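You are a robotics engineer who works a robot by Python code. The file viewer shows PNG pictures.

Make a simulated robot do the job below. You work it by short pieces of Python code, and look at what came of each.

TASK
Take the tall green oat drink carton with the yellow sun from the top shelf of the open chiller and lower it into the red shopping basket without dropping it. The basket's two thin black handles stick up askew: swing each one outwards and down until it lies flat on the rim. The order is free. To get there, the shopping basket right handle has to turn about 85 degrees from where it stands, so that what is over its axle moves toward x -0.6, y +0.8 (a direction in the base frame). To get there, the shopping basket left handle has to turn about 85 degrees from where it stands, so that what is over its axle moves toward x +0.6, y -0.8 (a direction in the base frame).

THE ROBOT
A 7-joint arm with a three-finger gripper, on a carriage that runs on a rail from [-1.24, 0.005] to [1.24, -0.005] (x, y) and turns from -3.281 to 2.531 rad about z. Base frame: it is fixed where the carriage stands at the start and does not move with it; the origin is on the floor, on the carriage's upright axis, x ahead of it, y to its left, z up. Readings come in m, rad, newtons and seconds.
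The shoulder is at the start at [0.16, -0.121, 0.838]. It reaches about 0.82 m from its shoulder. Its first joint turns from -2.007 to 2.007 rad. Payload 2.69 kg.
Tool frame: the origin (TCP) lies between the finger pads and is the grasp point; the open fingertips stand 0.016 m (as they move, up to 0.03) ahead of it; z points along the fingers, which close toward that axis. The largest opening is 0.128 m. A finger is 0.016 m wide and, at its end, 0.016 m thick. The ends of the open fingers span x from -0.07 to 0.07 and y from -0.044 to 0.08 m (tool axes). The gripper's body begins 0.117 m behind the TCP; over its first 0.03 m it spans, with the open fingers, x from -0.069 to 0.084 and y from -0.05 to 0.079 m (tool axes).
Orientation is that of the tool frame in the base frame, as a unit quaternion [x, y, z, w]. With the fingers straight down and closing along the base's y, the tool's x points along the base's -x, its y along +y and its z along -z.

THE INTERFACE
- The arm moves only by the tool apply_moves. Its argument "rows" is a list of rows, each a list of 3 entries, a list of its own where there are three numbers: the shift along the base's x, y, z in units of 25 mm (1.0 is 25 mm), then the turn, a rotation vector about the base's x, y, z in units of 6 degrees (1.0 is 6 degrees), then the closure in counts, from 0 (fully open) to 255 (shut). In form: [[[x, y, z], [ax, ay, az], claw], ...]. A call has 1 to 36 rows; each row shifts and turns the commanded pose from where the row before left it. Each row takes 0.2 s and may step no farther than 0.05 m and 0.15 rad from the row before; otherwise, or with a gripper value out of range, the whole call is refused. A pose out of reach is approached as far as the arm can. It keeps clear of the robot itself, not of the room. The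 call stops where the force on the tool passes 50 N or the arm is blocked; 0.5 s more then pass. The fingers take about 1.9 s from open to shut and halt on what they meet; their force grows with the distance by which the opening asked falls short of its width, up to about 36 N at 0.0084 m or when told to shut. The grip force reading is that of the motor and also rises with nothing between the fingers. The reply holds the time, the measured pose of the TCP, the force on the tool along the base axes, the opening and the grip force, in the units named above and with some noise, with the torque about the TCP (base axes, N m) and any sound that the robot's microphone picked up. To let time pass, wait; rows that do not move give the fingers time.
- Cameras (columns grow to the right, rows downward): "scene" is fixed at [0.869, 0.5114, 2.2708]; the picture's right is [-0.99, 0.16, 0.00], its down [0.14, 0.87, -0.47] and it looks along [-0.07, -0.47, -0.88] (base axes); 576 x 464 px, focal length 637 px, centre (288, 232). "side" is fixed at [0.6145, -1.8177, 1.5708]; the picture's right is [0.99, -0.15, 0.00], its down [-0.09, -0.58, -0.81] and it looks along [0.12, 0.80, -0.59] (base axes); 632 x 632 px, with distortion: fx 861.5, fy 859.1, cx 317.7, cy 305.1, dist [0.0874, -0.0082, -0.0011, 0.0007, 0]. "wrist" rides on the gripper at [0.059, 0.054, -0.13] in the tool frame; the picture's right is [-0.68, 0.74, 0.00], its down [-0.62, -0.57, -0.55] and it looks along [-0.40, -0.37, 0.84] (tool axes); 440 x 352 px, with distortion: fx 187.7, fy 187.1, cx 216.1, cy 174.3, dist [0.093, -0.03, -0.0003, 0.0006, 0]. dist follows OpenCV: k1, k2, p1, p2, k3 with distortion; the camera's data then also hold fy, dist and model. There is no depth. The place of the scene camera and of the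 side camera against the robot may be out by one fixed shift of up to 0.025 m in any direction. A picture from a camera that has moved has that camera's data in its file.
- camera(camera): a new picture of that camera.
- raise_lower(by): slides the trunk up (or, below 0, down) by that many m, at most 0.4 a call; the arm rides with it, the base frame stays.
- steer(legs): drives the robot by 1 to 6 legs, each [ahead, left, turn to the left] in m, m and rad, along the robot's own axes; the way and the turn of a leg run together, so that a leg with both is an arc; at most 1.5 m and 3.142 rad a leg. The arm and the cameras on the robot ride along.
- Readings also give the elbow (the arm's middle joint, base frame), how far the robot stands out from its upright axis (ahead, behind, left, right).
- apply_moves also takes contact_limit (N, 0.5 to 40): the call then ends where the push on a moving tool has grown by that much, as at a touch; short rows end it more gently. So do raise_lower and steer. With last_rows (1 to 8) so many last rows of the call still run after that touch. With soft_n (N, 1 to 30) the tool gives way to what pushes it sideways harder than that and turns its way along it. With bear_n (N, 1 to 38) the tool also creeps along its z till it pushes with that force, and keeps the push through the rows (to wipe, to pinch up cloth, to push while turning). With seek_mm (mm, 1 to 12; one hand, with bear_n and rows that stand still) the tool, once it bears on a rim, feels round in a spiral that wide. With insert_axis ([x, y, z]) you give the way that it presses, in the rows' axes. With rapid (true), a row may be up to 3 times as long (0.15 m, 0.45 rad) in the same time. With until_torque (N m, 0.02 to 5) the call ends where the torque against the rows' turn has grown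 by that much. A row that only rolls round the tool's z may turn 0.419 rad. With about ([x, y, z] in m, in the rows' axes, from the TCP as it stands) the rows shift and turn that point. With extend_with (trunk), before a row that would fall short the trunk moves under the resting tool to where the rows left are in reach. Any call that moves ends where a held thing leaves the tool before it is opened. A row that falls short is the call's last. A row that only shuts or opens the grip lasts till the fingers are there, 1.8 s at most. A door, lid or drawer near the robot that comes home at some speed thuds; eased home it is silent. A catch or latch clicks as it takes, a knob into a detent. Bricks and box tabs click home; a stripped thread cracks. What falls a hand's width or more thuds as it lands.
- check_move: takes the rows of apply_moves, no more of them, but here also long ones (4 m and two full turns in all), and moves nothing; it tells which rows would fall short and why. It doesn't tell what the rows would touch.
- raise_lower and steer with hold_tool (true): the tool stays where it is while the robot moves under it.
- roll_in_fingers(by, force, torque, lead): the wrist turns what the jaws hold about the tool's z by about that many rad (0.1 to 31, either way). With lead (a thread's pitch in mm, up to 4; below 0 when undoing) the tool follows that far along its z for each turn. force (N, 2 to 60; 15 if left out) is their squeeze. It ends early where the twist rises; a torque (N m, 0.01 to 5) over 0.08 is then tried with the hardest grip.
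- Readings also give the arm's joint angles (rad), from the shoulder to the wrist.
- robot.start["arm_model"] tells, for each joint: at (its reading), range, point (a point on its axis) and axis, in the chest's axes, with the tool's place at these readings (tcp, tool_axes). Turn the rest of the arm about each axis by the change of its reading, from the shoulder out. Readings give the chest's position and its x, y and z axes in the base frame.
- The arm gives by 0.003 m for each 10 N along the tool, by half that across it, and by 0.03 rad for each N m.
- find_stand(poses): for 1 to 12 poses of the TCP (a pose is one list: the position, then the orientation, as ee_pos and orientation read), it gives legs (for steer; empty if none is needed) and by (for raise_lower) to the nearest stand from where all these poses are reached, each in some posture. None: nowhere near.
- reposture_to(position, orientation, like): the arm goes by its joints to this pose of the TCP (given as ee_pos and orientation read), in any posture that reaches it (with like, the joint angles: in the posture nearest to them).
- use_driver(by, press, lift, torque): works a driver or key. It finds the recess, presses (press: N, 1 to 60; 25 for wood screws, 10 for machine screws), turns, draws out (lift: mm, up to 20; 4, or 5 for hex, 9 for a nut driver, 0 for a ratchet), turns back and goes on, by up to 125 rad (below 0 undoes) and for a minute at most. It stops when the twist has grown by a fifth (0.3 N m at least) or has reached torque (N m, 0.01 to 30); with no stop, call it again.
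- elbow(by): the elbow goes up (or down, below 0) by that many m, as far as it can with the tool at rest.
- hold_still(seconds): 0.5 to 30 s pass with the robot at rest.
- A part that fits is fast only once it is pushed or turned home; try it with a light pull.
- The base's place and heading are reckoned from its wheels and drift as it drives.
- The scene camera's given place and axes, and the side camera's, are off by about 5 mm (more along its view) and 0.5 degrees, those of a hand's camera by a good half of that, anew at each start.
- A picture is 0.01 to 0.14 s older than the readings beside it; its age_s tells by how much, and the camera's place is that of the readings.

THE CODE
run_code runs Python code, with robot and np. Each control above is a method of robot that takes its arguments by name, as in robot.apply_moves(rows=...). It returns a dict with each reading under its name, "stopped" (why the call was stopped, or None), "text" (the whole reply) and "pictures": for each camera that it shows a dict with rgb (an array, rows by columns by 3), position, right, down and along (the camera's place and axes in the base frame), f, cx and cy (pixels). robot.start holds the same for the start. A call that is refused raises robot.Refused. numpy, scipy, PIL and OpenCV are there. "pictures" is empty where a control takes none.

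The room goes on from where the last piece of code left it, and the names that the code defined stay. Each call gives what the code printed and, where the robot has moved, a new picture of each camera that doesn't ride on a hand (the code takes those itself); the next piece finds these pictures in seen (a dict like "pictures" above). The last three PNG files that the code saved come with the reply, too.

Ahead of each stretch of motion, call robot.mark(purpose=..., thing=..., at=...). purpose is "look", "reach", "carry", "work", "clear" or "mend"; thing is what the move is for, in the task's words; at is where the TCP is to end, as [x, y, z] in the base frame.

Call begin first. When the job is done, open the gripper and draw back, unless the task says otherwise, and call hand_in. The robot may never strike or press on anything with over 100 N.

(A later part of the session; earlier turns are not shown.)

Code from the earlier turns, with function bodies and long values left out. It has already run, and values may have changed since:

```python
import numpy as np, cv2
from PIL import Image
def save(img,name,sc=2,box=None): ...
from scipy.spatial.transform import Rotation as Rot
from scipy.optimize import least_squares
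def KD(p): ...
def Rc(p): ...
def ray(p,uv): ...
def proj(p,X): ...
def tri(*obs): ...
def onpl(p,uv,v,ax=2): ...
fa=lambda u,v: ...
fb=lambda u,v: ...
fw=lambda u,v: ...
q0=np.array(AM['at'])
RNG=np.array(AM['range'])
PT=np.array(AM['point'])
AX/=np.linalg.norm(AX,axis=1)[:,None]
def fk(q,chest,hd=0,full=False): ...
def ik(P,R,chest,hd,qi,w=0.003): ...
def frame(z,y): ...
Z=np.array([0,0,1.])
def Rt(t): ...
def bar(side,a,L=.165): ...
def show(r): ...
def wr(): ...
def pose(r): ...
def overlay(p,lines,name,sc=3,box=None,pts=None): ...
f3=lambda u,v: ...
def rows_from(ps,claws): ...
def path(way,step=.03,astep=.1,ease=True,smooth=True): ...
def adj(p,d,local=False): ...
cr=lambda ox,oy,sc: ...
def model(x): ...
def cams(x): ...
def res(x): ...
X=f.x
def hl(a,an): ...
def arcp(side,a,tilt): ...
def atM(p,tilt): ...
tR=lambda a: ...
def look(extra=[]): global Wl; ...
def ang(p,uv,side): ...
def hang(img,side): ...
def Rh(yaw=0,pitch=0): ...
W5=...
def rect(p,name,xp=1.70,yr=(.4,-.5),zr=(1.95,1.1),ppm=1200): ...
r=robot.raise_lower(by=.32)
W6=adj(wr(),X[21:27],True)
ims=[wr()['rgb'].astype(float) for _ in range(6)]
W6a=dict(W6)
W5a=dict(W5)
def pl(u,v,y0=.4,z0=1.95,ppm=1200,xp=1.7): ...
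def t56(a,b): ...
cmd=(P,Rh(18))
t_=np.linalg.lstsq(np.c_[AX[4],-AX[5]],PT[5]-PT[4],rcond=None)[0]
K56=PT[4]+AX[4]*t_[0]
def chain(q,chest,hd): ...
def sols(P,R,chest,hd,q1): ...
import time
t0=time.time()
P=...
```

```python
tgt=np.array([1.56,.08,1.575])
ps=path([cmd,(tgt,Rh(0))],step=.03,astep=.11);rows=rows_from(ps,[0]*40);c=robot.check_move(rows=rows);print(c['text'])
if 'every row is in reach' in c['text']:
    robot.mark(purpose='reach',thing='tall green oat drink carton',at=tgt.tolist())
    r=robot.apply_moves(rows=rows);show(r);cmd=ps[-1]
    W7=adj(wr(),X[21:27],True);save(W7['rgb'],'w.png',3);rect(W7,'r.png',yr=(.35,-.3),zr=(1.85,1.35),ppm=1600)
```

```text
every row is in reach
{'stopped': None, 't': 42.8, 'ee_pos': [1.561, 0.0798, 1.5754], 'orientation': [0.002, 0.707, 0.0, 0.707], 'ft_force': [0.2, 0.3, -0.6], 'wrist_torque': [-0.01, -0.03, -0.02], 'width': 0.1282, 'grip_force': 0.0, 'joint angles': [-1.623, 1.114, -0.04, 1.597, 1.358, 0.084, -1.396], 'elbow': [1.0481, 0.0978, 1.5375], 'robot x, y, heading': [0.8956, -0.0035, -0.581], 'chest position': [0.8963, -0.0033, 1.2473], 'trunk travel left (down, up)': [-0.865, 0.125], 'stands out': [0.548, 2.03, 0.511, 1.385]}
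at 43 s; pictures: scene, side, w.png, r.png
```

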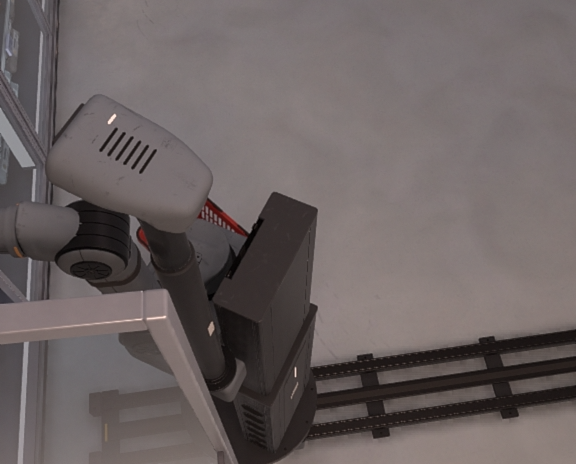

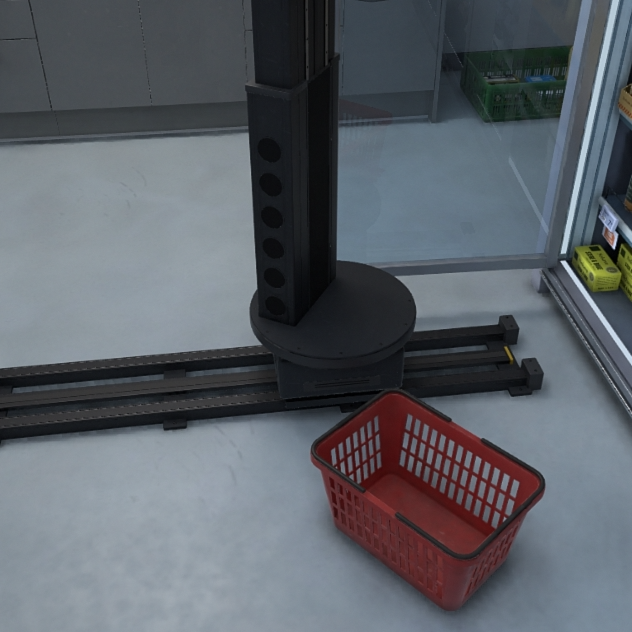

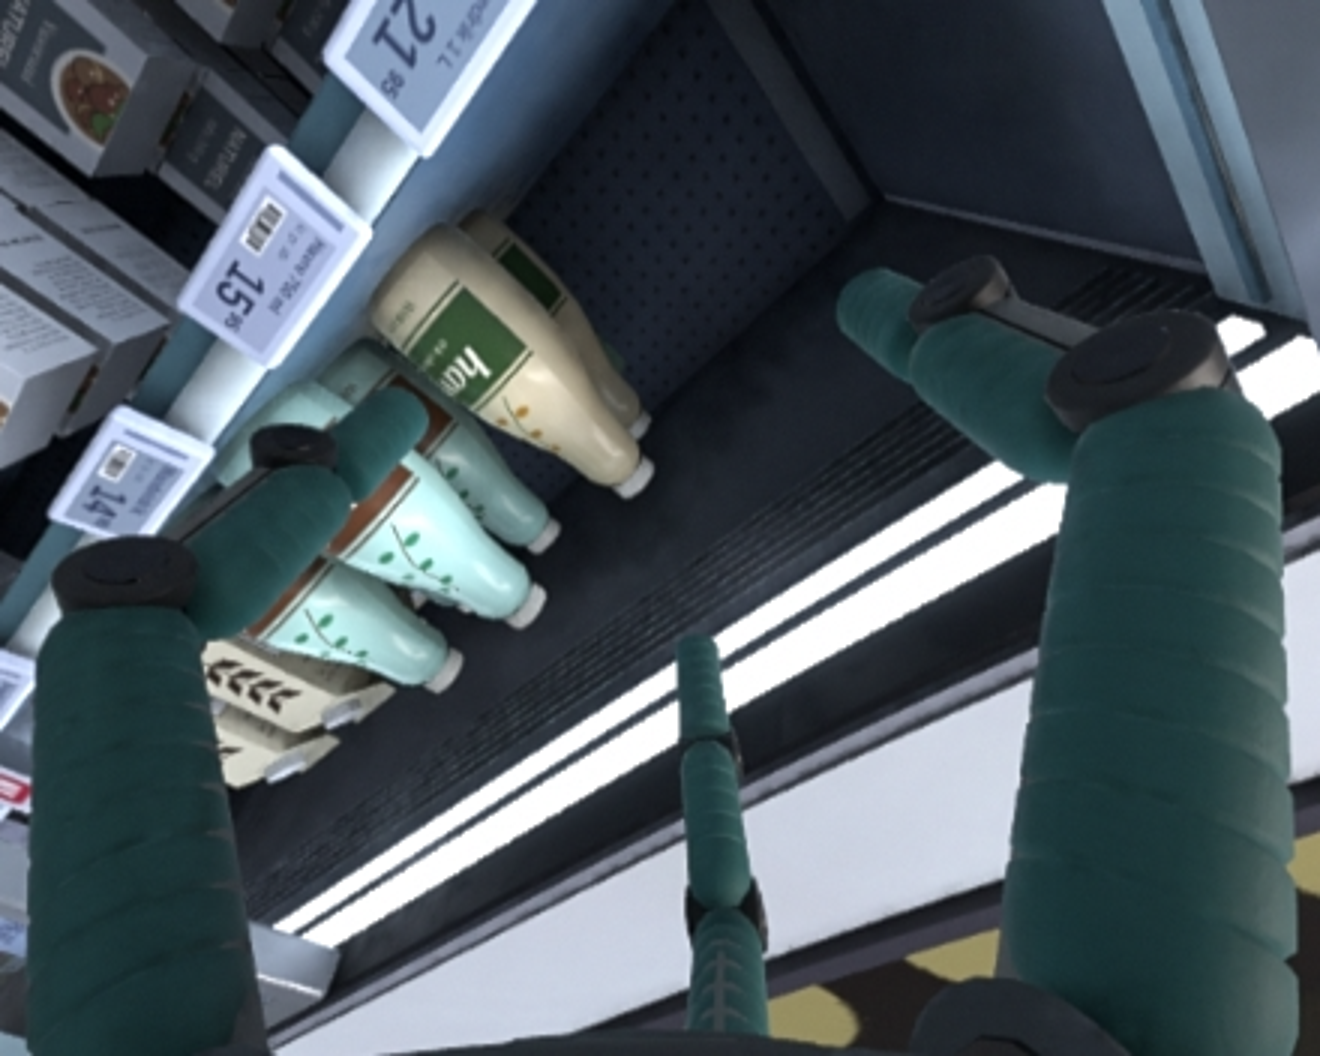

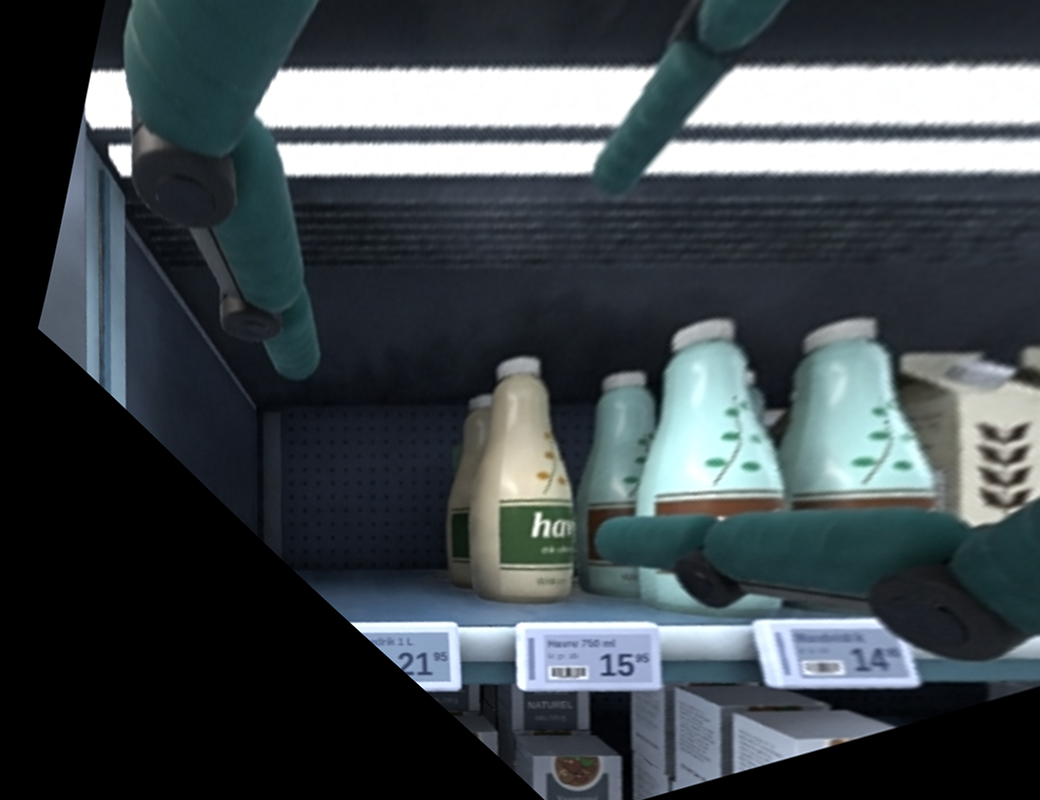

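```python
def wavg(n=6,g=.6):
    ps_=[wr() for _ in range(n)];p=adj(ps_[-1],X[21:27],True)
    for k in('position','right','down','along'): p[k]=np.mean([adj(a,X[21:27],True)[k] for a in ps_],0)
    p['rgb']=np.clip(255*(np.mean([a['rgb'].astype(float) for a in ps_],0)/255)**g,0,255).astype(np.uint8);return p
W7a=wavg();print(W7a['position'])
rect(W7a,'a.png',yr=(.12,-.08),zr=(1.65,1.45),ppm=5000)
p7=lambda u,v:proj(W7,pl(u,v,.35,1.85,1600))[0]
p6=lambda u,v:proj(W6,pl(u,v))[0]
p6z=lambda u,v:proj(W6,pl(u,v,.05,1.7,3500))[0]
for n,a,b in [('havre1 cap',p6z(459,303),p7(518,367)),('havre2 cap',p6z(522,409),p7(487,402)),('mandel1',p6z(754,210),p7(703,334)),('back corner',p6(466,455),p7(258,409)),('jamb top',p6(175,275),p7(125,200)),('tag15',p6z(403,852),p7(655,623)),('light end',p6(137,235),p7(110,147))]:
    print(n,*tri((W6,a),(W7,b)))
```

```text
[1.4283 0.1347 1.5164]
havre1 cap [ 1.8536 -0.035   1.6797] [0.0001 0.0001]
havre2 cap [ 1.9491 -0.0358  1.6731] [0.0012 0.0012]
mandel1 [ 1.7831 -0.1582  1.6805] [0.0009 0.0009]
back corner [2.2262 0.2936 1.7436] [0.0018 0.0018]
jamb top [1.7232 0.2827 1.7399] [0.0023 0.0023]
tag15 [ 1.706  -0.0634  1.4581] [0.0014 0.0014]
light end [1.6909 0.2758 1.7484] [0.0012 0.0012]
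at 43 s; pictures: a.png
```

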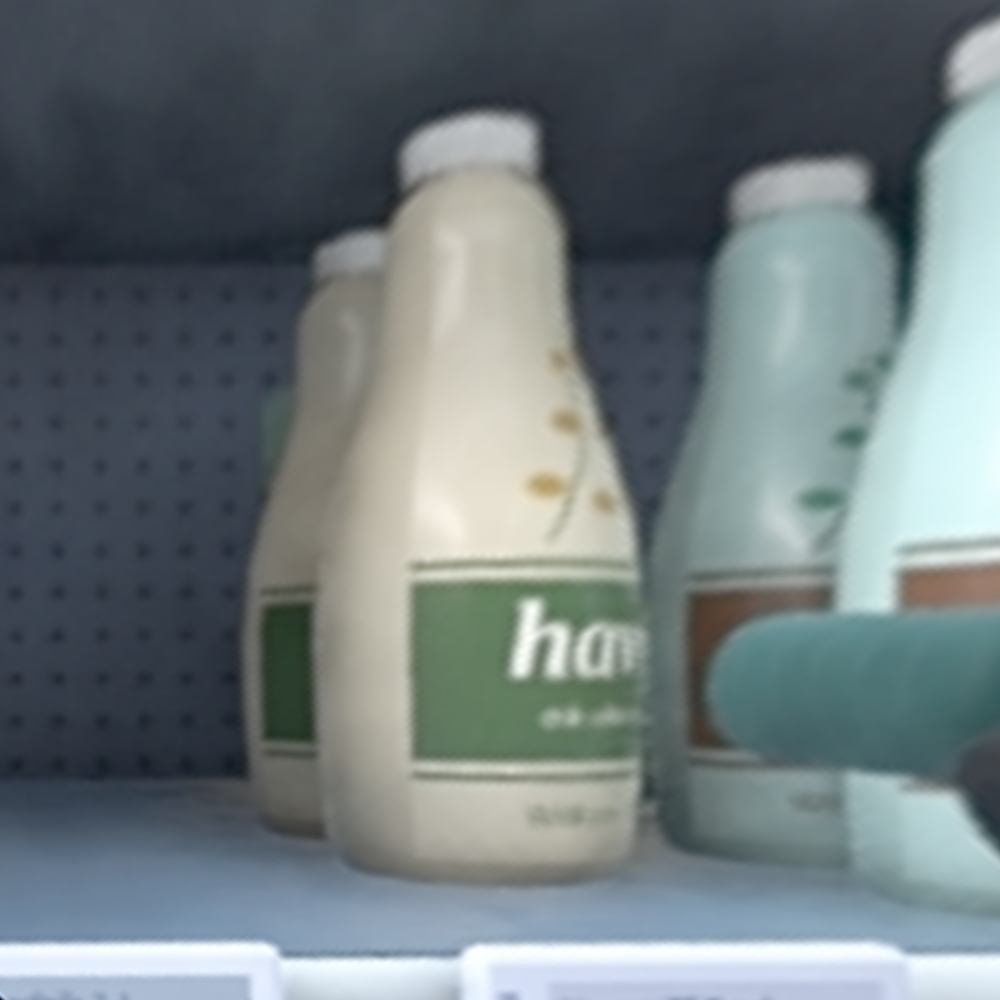

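```python
tgt=np.array([1.64,.115,1.572])
ps=path([cmd,(tgt,Rh(-10))],step=.03,astep=.08);rows=rows_from(ps,[0]*40);c=robot.check_move(rows=rows);print(c['text'])
robot.mark(purpose='reach',thing='tall green oat drink carton',at=[1.96,.114,1.572])
r=robot.apply_moves(rows=rows);show(r);cmd=ps[-1]
if not r['stopped']:
    r=robot.raise_lower(by=.115,hold_tool=True);show(r)
W8=wavg();save(W8['rgb'],'w.png',3);rect(W8,'r.png',xp=1.95,yr=(.4,-.3),zr=(1.85,1.35),ppm=1600)
print(chain(np.array(r['joint angles']),r['chest position'],-.583))
```

```text
would fall short: row 3 (row 3: the arm would meet the robot's body; short by 0.029 m and 0.052 rad; another posture of the arm reaches the last pose; with extend_with the robot looks for a place from which the rows are in reach)
{'stopped': None, 't': 46.1, 'ee_pos': [1.5868, 0.0909, 1.5722], 'orientation': [0.02, 0.707, -0.021, 0.706], 'ft_force': [1.1, 0.9, 0.4], 'wrist_torque': [0.0, -0.06, -0.05], 'width': 0.1282, 'grip_force': 0.1, 'joint angles': [-1.775, 1.194, 0.133, 1.389, 2.297, -0.087, -2.255], 'elbow': [1.0757, 0.1119, 1.53], 'robot x, y, heading': [0.8956, -0.0036, -0.581], 'chest position': [0.8967, -0.0034, 1.2468], 'trunk travel left (down, up)': [-0.865, 0.125], 'stands out': [0.562, 2.031, 0.538, 1.385]}
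{'stopped': None, 't': 46.7, 'ee_pos': [1.5871, 0.0917, 1.5756], 'orientation': [0.022, 0.707, -0.023, 0.707], 'ft_force': [0.2, 0.2, 0.7], 'wrist_torque': [-0.03, 0.01, -0.01], 'width': 0.1282, 'grip_force': 0.1, 'joint angles': [-1.763, 1.183, 0.127, 1.395, 2.295, -0.087, -2.255], 'elbow': [1.0778, 0.1072, 1.5296], 'robot x, y, heading': [0.8956, -0.0035, -0.581], 'chest position': [0.896, -0.0034, 1.2469], 'trunk travel left (down, up)': [-0.865, 0.125], 'stands out': [0.562, 2.031, 0.537, 1.385]}
[[1.0059 0.1087 1.2469]
 [1.0772 0.1086 1.5273]
 [1.15   0.1083 1.566 ]
 [1.3083 0.1078 1.5737]
 [1.3083 0.1078 1.5736]]
at 47 s; pictures: scene, side, w.png, r.png
```

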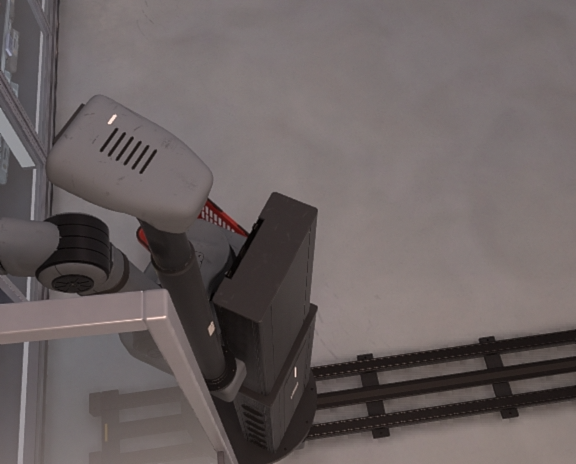

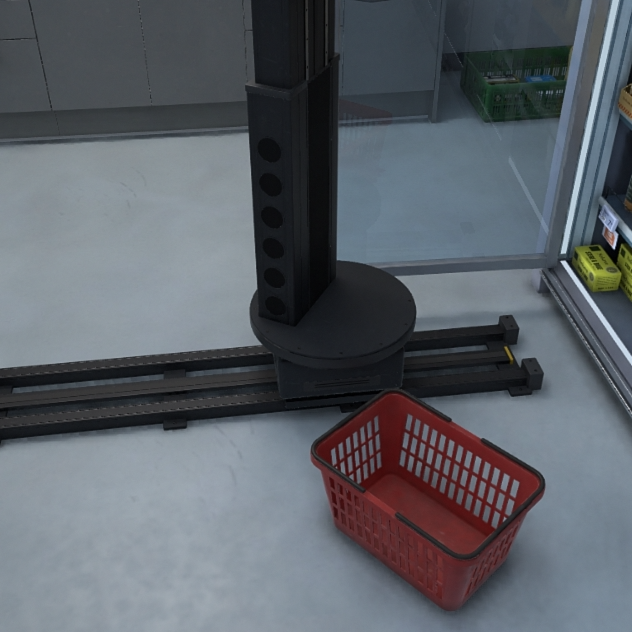

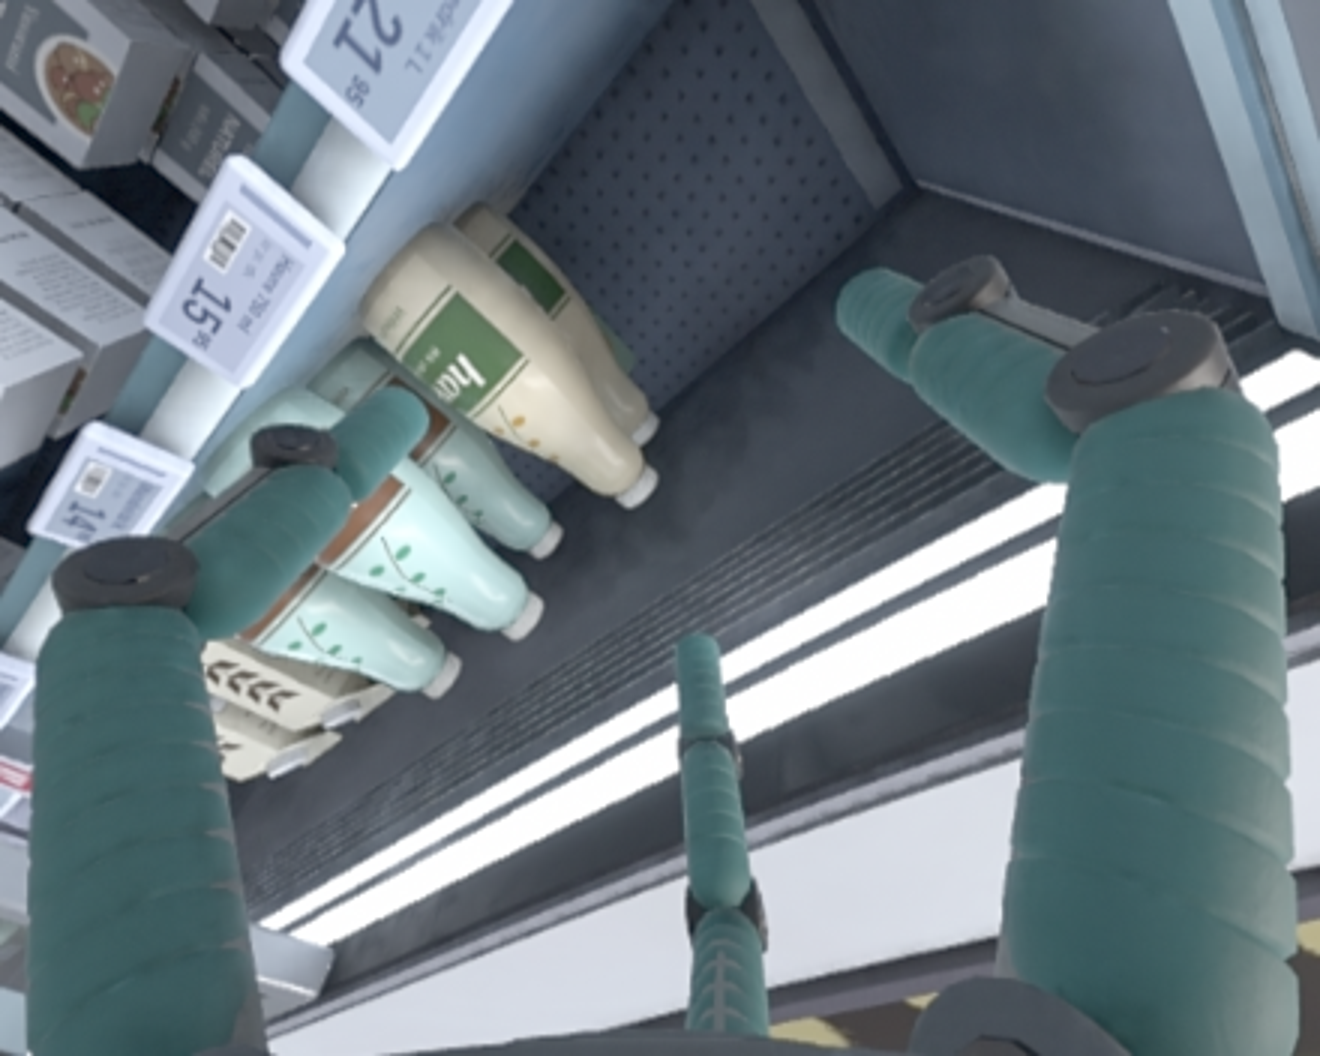

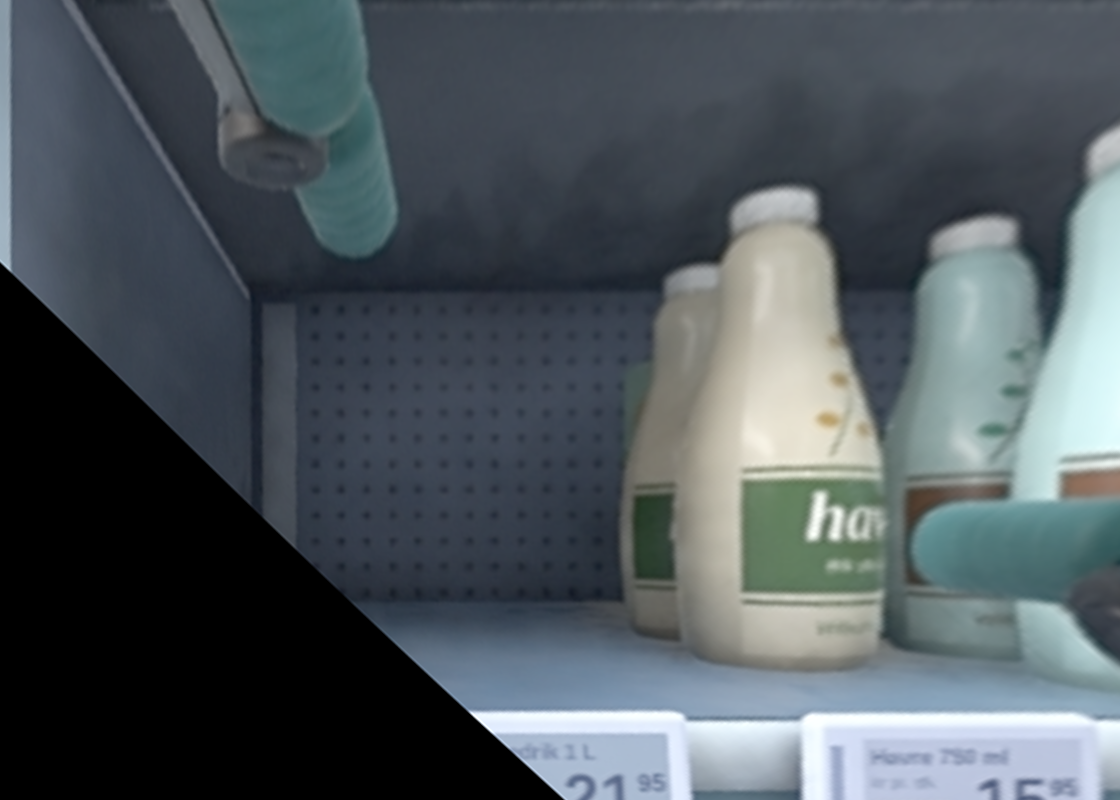

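```python
print(r['text'])
robot.mark(purpose='reach',thing='tall green oat drink carton',at=[1.96,.114,1.572])
r=robot.steer(legs=[[0,0,0.58]],hold_tool=True);print(r['text'])
def hd(r): a=np.array(r['chest axes']);return np.arctan2(a[0,1],a[0,0])
print(chain(np.array(r['joint angles']),r['chest position'],hd(r)))
ps=path([pose(r),(tgt,Rh(-10))],step=.03,astep=.08);rows=rows_from(ps,[0]*40);c=robot.check_move(rows=rows);print(c['text'])
```

```text
t: 46.7
ee_pos: [1.5871, 0.0917, 1.5756]
orientation: [0.022, 0.707, -0.023, 0.707]
ft_force: [0.2, 0.2, 0.7]
wrist_torque: [-0.03, 0.01, -0.01]
width: 0.1282
grip_force: 0.1
joint angles: [-1.763, 1.183, 0.127, 1.395, 2.295, -0.087, -2.255]
elbow: [1.0778, 0.1072, 1.5296]
out of reach, approached as far as the arm can: row 1
trunk travel left (down, up): [-0.865, 0.125]
robot x, y, heading: [0.8956, -0.0035, -0.581]
stands out: [0.562, 2.031, 0.537, 1.385]
chest position: [0.896, -0.0034, 1.2469]
chest axes: [[0.8349, -0.5504, 0.0004], [0.5504, 0.8349, 0.0], [-0.0003, 0.0002, 1.0]]
t: 51.9
ee_pos: [1.5891, 0.0924, 1.5745]
orientation: [0.018, 0.706, -0.018, 0.708]
ft_force: [0.3, 0.1, 0.6]
wrist_torque: [-0.01, 0.02, 0.02]
width: 0.1282
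grip_force: 0.1
joint angles: [-0.859, 0.892, -0.063, 1.621, 2.142, -0.026, -2.128]
elbow: [1.0762, 0.1146, 1.5355]
trunk travel left (down, up): [-0.865, 0.125]
robot x, y, heading: [0.8984, -0.0009, -0.003]
stands out: [0.712, 2.346, 0.219, 0.219]
chest position: [0.8965, -0.0037, 1.2469]
chest axes: [[1.0, -0.0011, -0.0001], [0.0011, 1.0, 0.0001], [0.0001, -0.0001, 1.0]]
[[1.0592 0.115  1.2469]
 [1.0762 0.1145 1.5357]
 [1.1503 0.1119 1.5717]
 [1.3087 0.1065 1.5738]
 [1.3087 0.1065 1.5737]]
every row is in reach
at 52 s; pictures: scene, side
```

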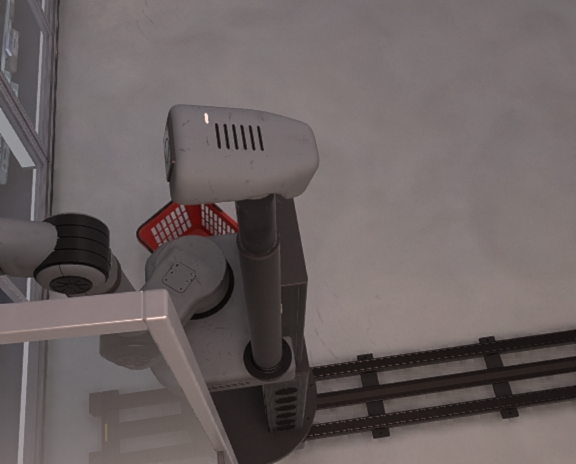

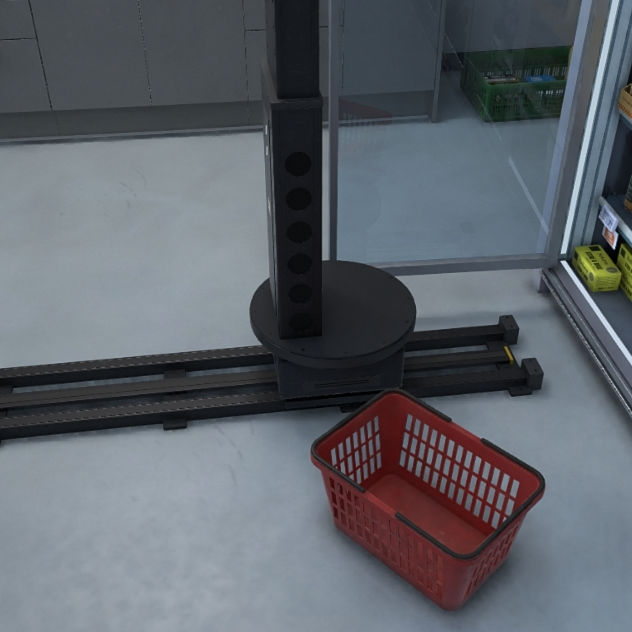

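```python
def ok(rows):
    c=robot.check_move(rows=rows);print(c['text']);return 'every row is in reach' in c['text']
def sh(r):
    print(r['stopped'],[l for l in r['text'].split('\n') if not l.startswith(('stands','chest','robot x','trunk','joints allow'))])
tgt=np.array([1.67,.115,1.572])
ps=path([pose(r),(tgt,Rh(-10))],step=.03,astep=.08);rows=rows_from(ps,[0]*40)
if ok(rows):
    r=robot.apply_moves(rows=rows);sh(r);cmd=ps[-1]
    print(chain(np.array(r['joint angles']),r['chest position'],hd(r)))
    if not r['stopped']:
        r=robot.raise_lower(by=.11,hold_tool=True);sh(r)
        print(chain(np.array(r['joint angles']),r['chest position'],hd(r)),r['stands out'])
W9=wavg();save(W9['rgb'],'w.png',3);rect(W9,'r.png',xp=1.95,yr=(.4,-.3),zr=(1.85,1.35),ppm=1600);
```

```text
every row is in reach
None ['t: 53.2', 'ee_pos: [1.669, 0.1149, 1.5723]', 'orientation: [0.064, 0.706, -0.063, 0.702]', 'ft_force: [0.7, 0.2, 0.5]', 'wrist_torque: [-0.01, -0.01, -0.02]', 'width: 0.1282', 'grip_force: 0.1', 'joint angles: [-0.983, 0.876, 0.325, 1.112, 2.11, -0.367, -1.944]', 'elbow: [1.1692, 0.1375, 1.5075]']
[[1.0439 0.1271 1.2469]
 [1.1681 0.1403 1.5078]
 [1.237  0.1476 1.5525]
 [1.3932 0.1642 1.5737]
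 [1.3932 0.1641 1.5736]]
None ['t: 56.4', 'ee_pos: [1.6688, 0.1127, 1.572]', 'orientation: [0.063, 0.705, -0.063, 0.703]', 'ft_force: [0.8, -0.7, 0.1]', 'wrist_torque: [0.01, -0.01, -0.02]', 'width: 0.1282', 'grip_force: 0.2', 'joint angles: [-1.595, 1.573, 0.681, 0.885, 1.684, -0.23, -1.569]', 'elbow: [1.1578, 0.1558, 1.5396]', 'out of reach, approached as far as the arm can: row 1']
[[0.9522 0.1534 1.3369]
 [1.1603 0.1578 1.5379]
 [1.2347 0.1593 1.5733]
 [1.3932 0.1626 1.5741]
 [1.3932 0.1625 1.574 ]] [0.802, 2.346, 0.222, 0.218]
at 56 s; pictures: scene, side, w.png, r.png
```

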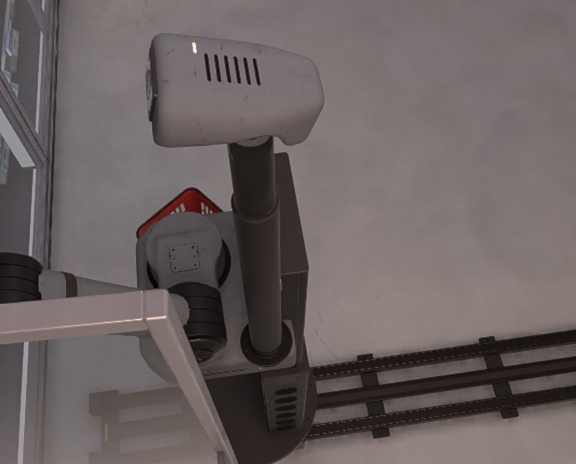

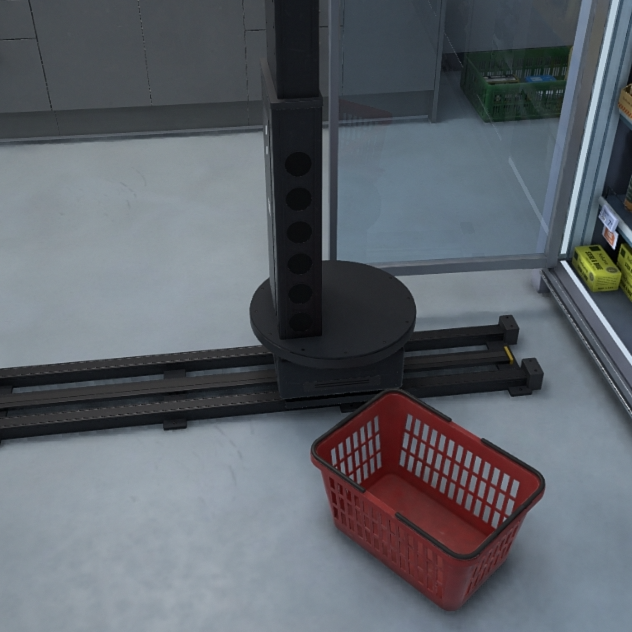

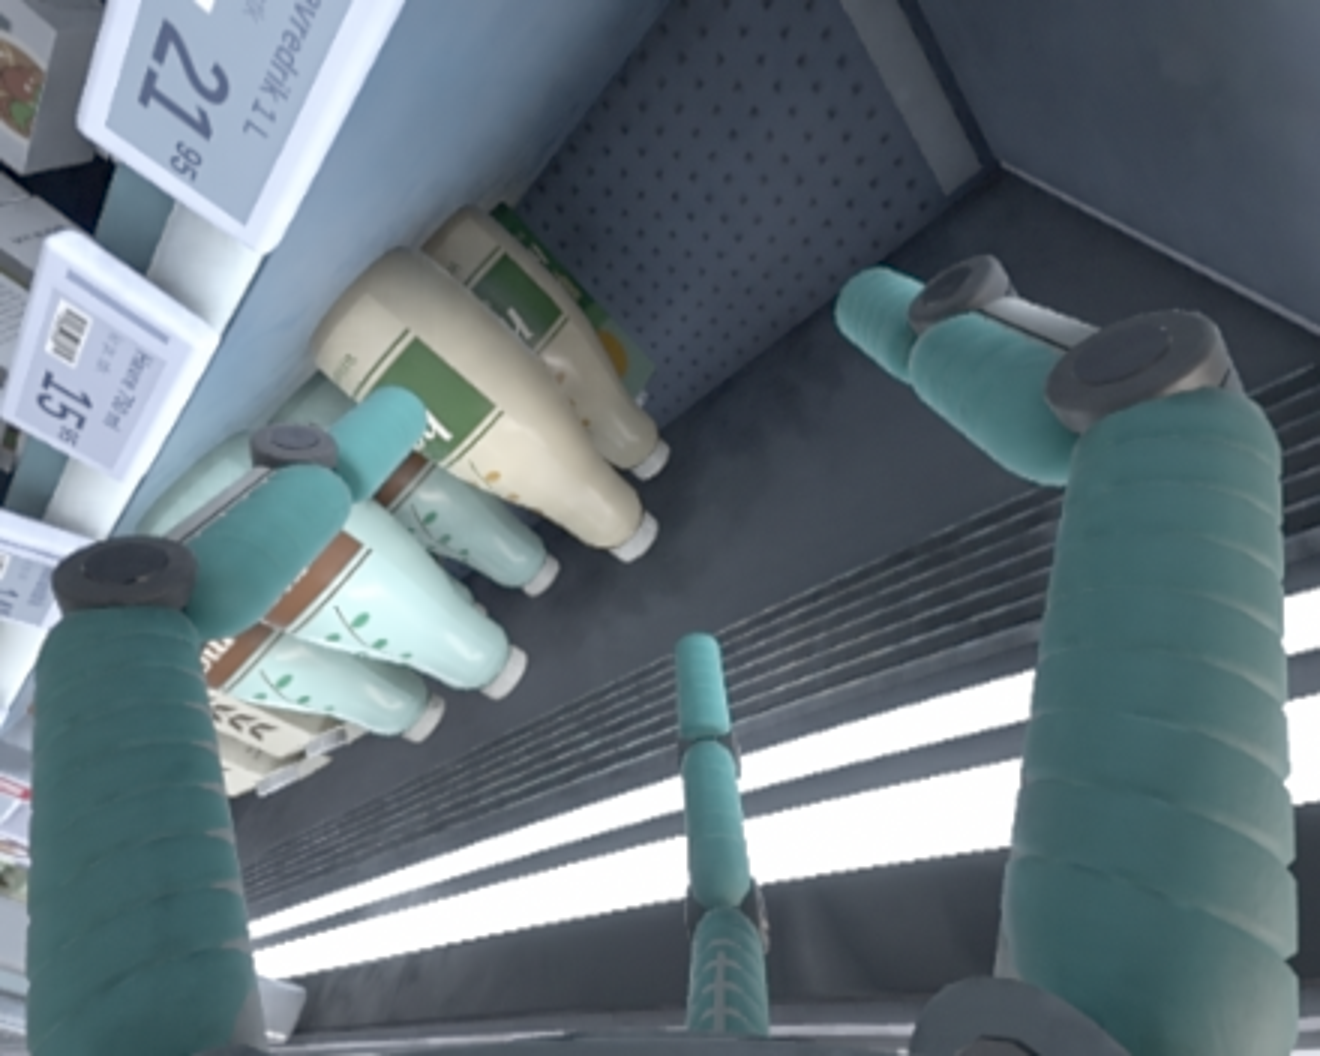

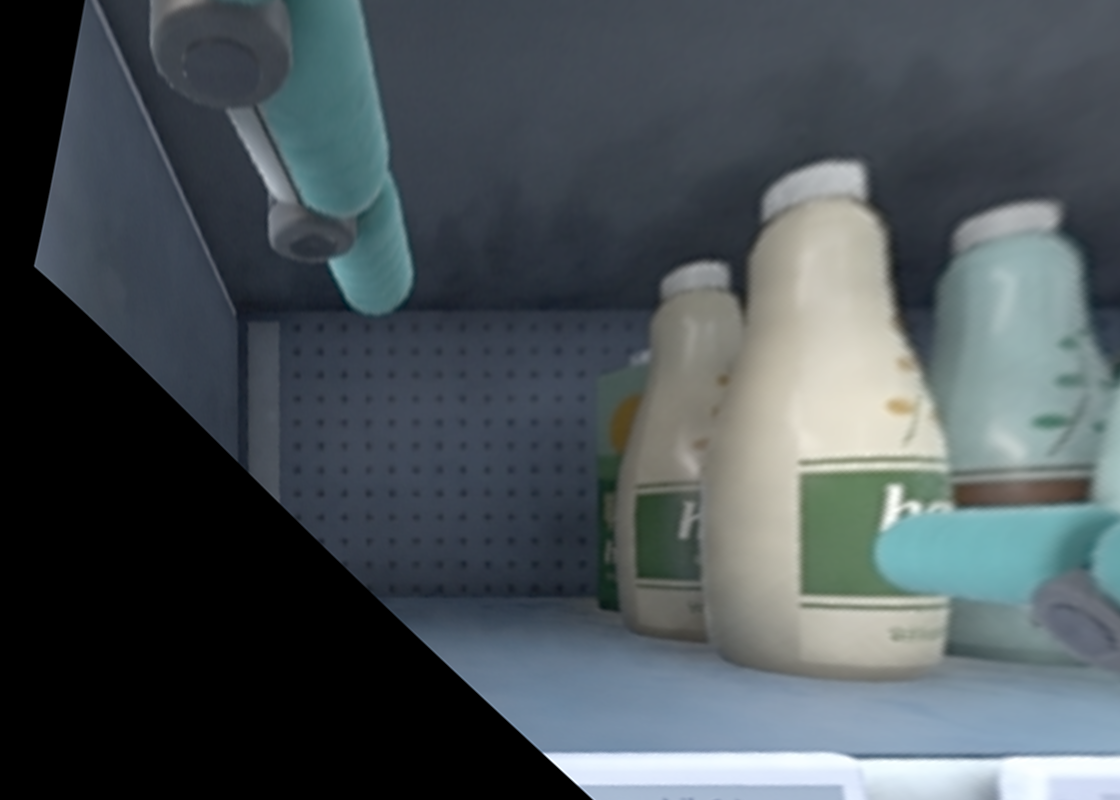

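```python
robot.mark(purpose='reach',thing='tall green oat drink carton',at=[2.0,.112,1.572])
r=robot.steer(legs=[[0.33,0,0]]);print(r['text'])
W10=wavg();save(W10['rgb'],'w.png',3)
def view(p,name,az=-45,f=900,w=1200,h=1000,cy=650):
    a=np.radians(az);al=np.array([np.cos(a),np.sin(a),0]);rt=np.cross(al,Z)
    q={'position':p['position'],'right':rt,'down':-Z,'along':al,'f':f,'cx':w/2,'cy':cy}
    uu,vv=np.meshgrid(np.arange(w),np.arange(h));d=((uu-w/2)/f)[...,None]*rt-((vv-cy)/f)[...,None]*Z+al
    c=d@Rc(p).T;K,D=KD(p);x=c[...,0]/c[...,2];y=c[...,1]/c[...,2];r2_=x*x+y*y;k=1+D[0]*r2_+D[1]*r2_**2
    u=K[0,0]*(x*k+2*D[2]*x*y+D[3]*(r2_+2*x*x))+K[0,2];v=K[1,1]*(y*k+D[2]*(r2_+2*y*y)+2*D[3]*x*y)+K[1,2]
    u[(c[...,2]<=0)|(r2_>3)]=-10
    q['rgb']=cv2.remap(p['rgb'],u.astype(np.float32),v.astype(np.float32),cv2.INTER_CUBIC)
    if name: Image.fromarray(q['rgb']).save(name)
    return q
V10=view(W10,'v.png');print(W10['position'])
```

```text
t: 59.2
ee_pos: [1.9975, 0.1138, 1.5737]
orientation: [0.063, 0.706, -0.063, 0.703]
ft_force: [-1.1, 0.2, 0.1]
wrist_torque: [-0.05, 0.03, -0.01]
width: 0.1282
grip_force: 0.2
joint angles: [-1.595, 1.571, 0.681, 0.885, 1.684, -0.23, -1.569]
elbow: [1.4919, 0.1563, 1.5344]
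trunk travel left (down, up): [-0.953, 0.037]
robot x, y, heading: [1.2257, -0.0049, 0.005]
stands out: [0.802, 2.677, 0.222, 0.218]
chest position: [1.2262, -0.0051, 1.3369]
chest axes: [[1.0, 0.0002, 0.0004], [-0.0002, 1.0, 0.0], [-0.0004, 0.0, 1.0]]
[1.8762 0.1911 1.5146]
at 59 s; pictures: scene, side, w.png, v.png
```

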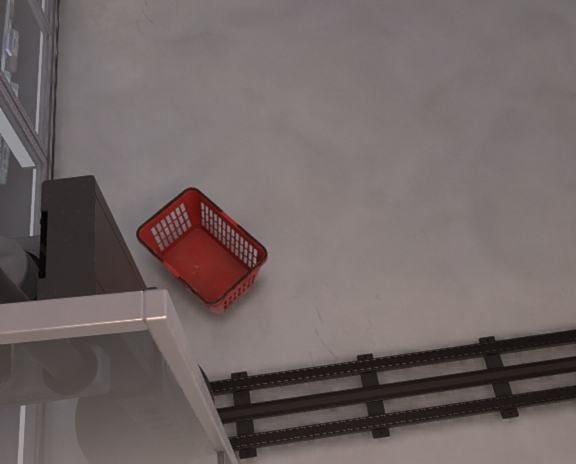

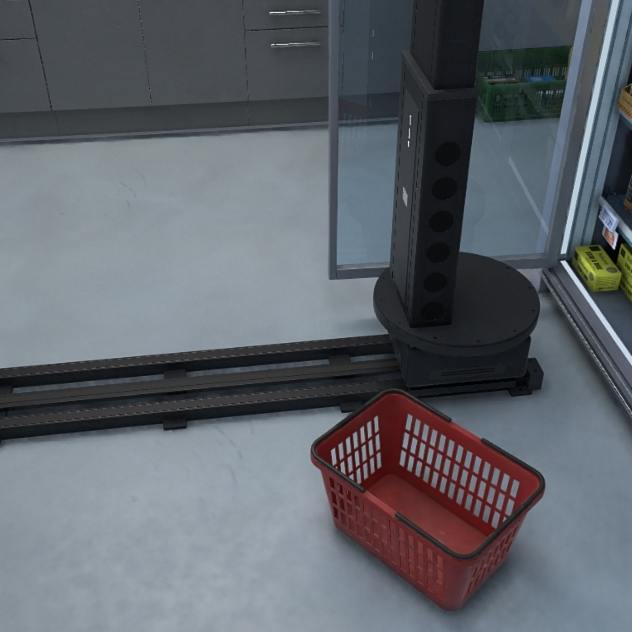

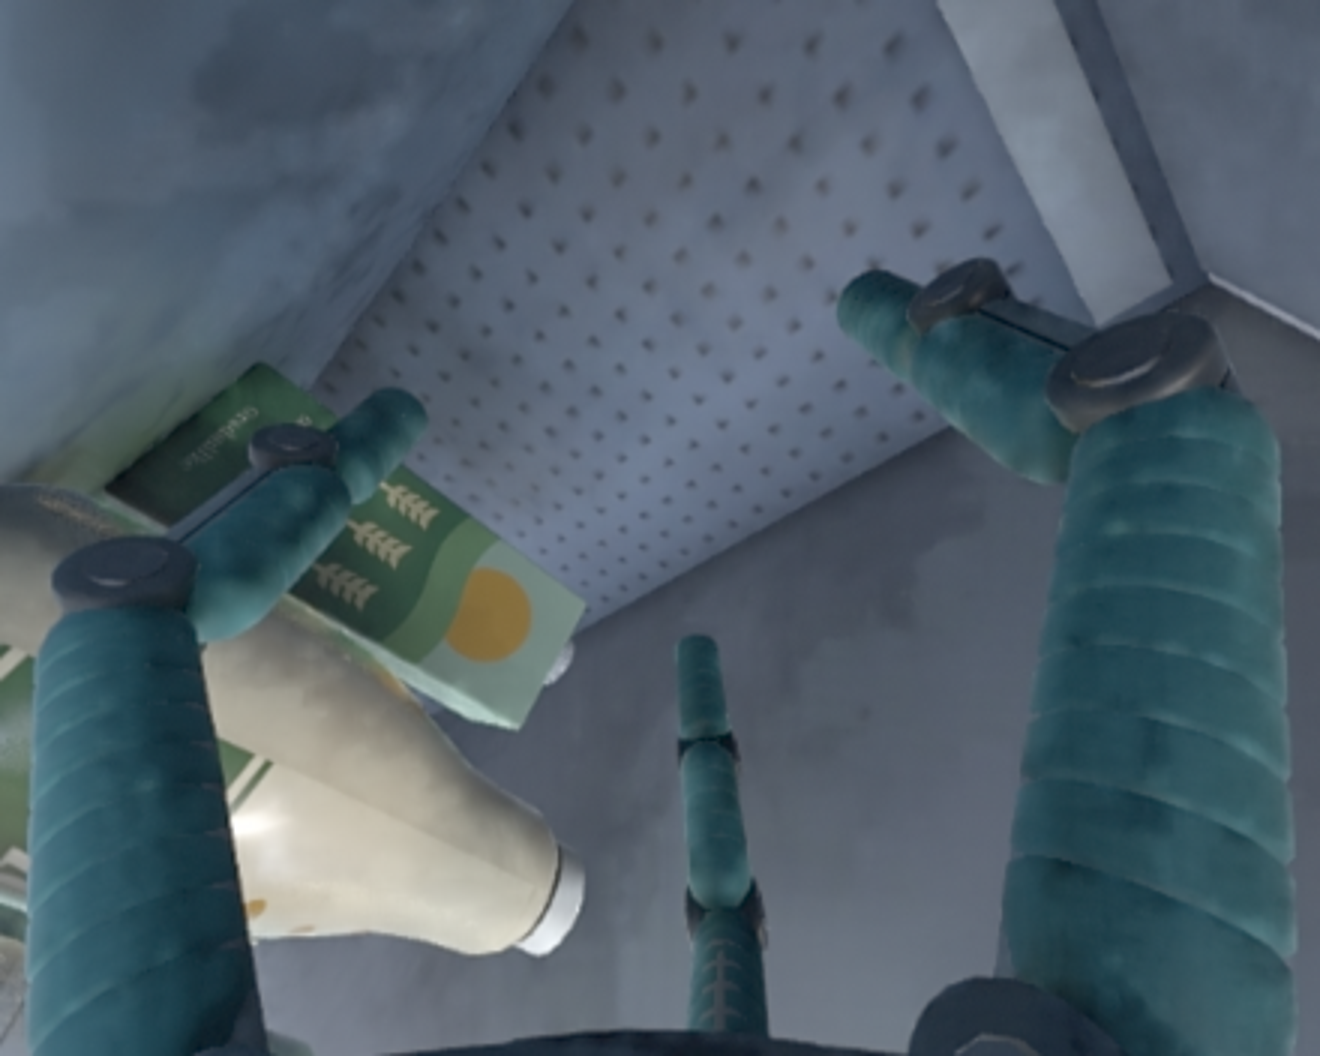

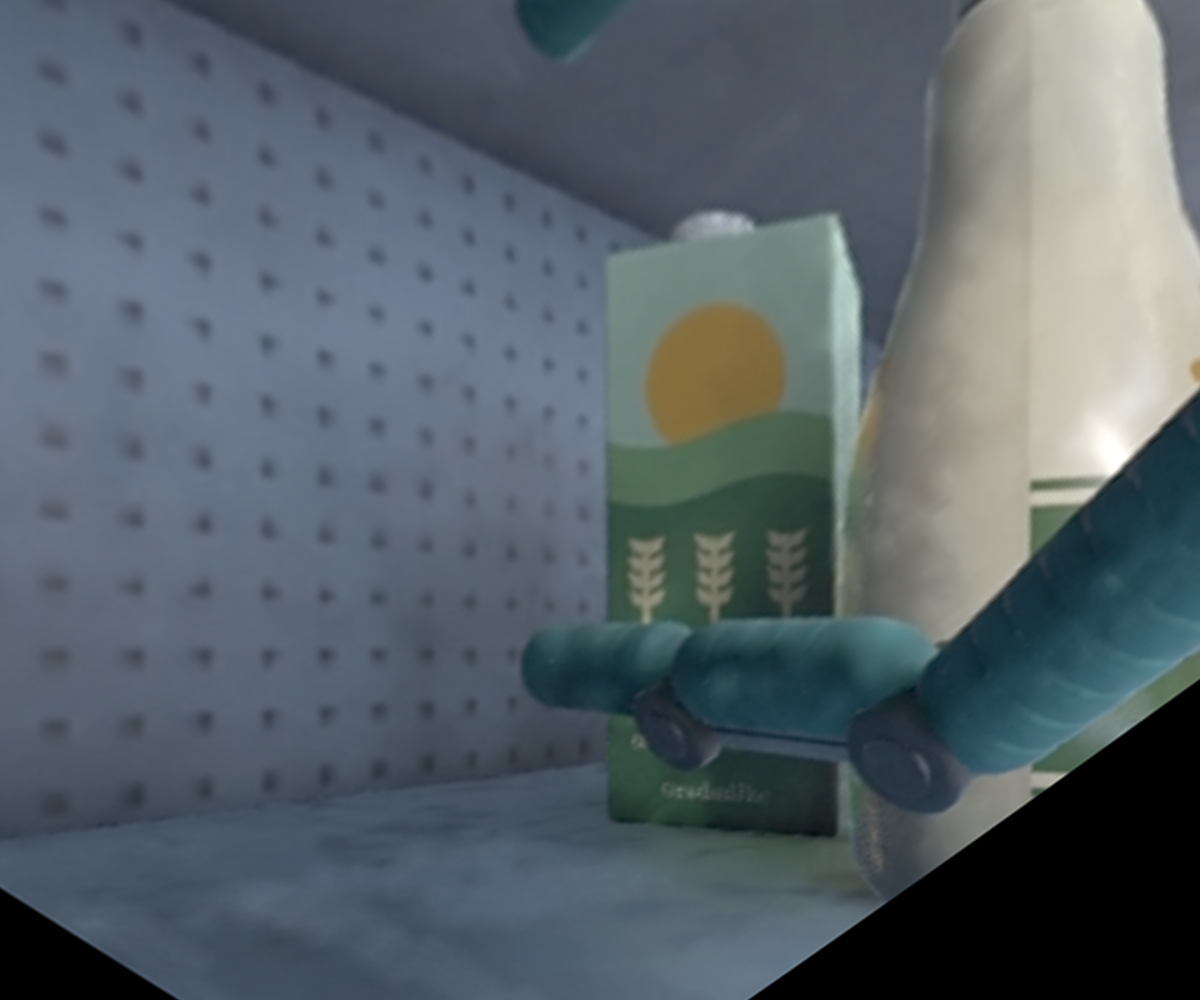

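```python
p9=lambda u,v:proj(W9,pl(u,v,.4,1.85,1600,1.95))[0]
A_t=tri((V10,(607,256)),(W9,p9(597,376)),(W7a,proj(W7a,pl(263,397,.12,1.65,5000))[0]));A_b=tri((V10,(608,821)),(W9,p9(598,607)));print(A_t,A_b)
print('sun',tri((V10,(646,385)),(W9,p9(611,432))))
zt=A_t[0][2];zb=A_b[0][2]
Bt=onpl(V10,(835,213),zt);Bb=onpl(V10,(838,834),zb);Ct=onpl(V10,(860,285),zt);print(Bt,Bb,Ct)
A=A_t[0];print(np.linalg.norm(Bt-A),np.degrees(np.arctan2(*(A-Bt)[1::-1])),np.linalg.norm(Ct-Bt),np.degrees(np.arctan2(*(Ct-Bt)[1::-1])))
print('b2 cap',tri((W10,f3(553,901)),(W9,p9(695,279)),(W7,p7(487,402))))
print('b1 cap',tri((W6,p6z(459,303)),(W9,p9(814,188)),(W7,p7(518,367))))
print('cap',tri((V10,(715,222)),(W9,p9(643,357))))
print('corner',tri((W10,f3(1210,279)),(W9,p9(238,316)),(W6,p6(466,455))),'backwall',onpl(V10,(300,800),zb))
B2=tri((W10,f3(553,901)),(W9,p9(695,279)))[0]
for uv in [(930,90),(922,220),(895,320),(873,400),(863,500),(856,600),(852,830),(1163,60),(1170,170)]:
    o,d=ray(V10,uv);dh=d[:2]/np.linalg.norm(d[:2]);t=(B2-o)[:2]@dh;print(uv,'z',round(o[2]+t*d[2]/np.linalg.norm(d[:2]),3),'r',round(dh[0]*(B2-o)[1]-dh[1]*(B2-o)[0],4))
for uv in [(650,320),(645,380),(625,450),(617,520),(620,600)]:
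    o,d=ray(W9,p9(*uv));dh=d[:2]/np.linalg.norm(d[:2]);t=(B2-o)[:2]@dh;print(uv,'z',round(o[2]+t*d[2]/np.linalg.norm(d[:2]),3),'r',round(dh[0]*(B2-o)[1]-dh[1]*(B2-o)[0],4))
Vz=view(W10,'v.png',az=-57,f=2200,w=1100,h=1000,cy=1250)
```

```text
(array([ 2.0938, -0.0306,  1.6502]), array([0.0006, 0.0012, 0.0011])) (array([ 2.0973, -0.0341,  1.4546]), array([0., 0.]))
sun (array([ 2.0822, -0.0379,  1.6033]), array([0.0019, 0.0019]))
[ 2.0221 -0.0579  1.6502] [ 2.0288 -0.0714  1.4546] [ 2.0443 -0.1136  1.6502]
0.07679156192830515 20.827323698711773 0.05995618603454622 -68.25352515281246
b2 cap (array([ 1.9539, -0.0364,  1.6775]), array([0.0023, 0.0003, 0.0021]))
b1 cap (array([ 1.8522, -0.0352,  1.6793]), array([0.0002, 0.0005, 0.0007]))
cap (array([ 2.0678, -0.0575,  1.6611]), array([0.0015, 0.0015]))
corner (array([2.2119, 0.2897, 1.7409]), array([0.0032, 0.0015, 0.0046])) backwall [2.2156 0.0213 1.4546]
(930, 90) z 1.654 r -0.0249
(922, 220) z 1.622 r -0.0268
(895, 320) z 1.597 r -0.0332
(873, 400) z 1.577 r -0.0385
(863, 500) z 1.552 r -0.0409
(856, 600) z 1.527 r -0.0426
(852, 830) z 1.469 r -0.0435
(1163, 60) z 1.647 r 0.0247
(1170, 170) z 1.622 r 0.026
(650, 320) z 1.655 r -0.0248
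(645, 380) z 1.616 r -0.0277
(625, 450) z 1.571 r -0.0395
(617, 520) z 1.526 r -0.0443
(620, 600) z 1.473 r -0.0425
at 59 s; pictures: v.png
```

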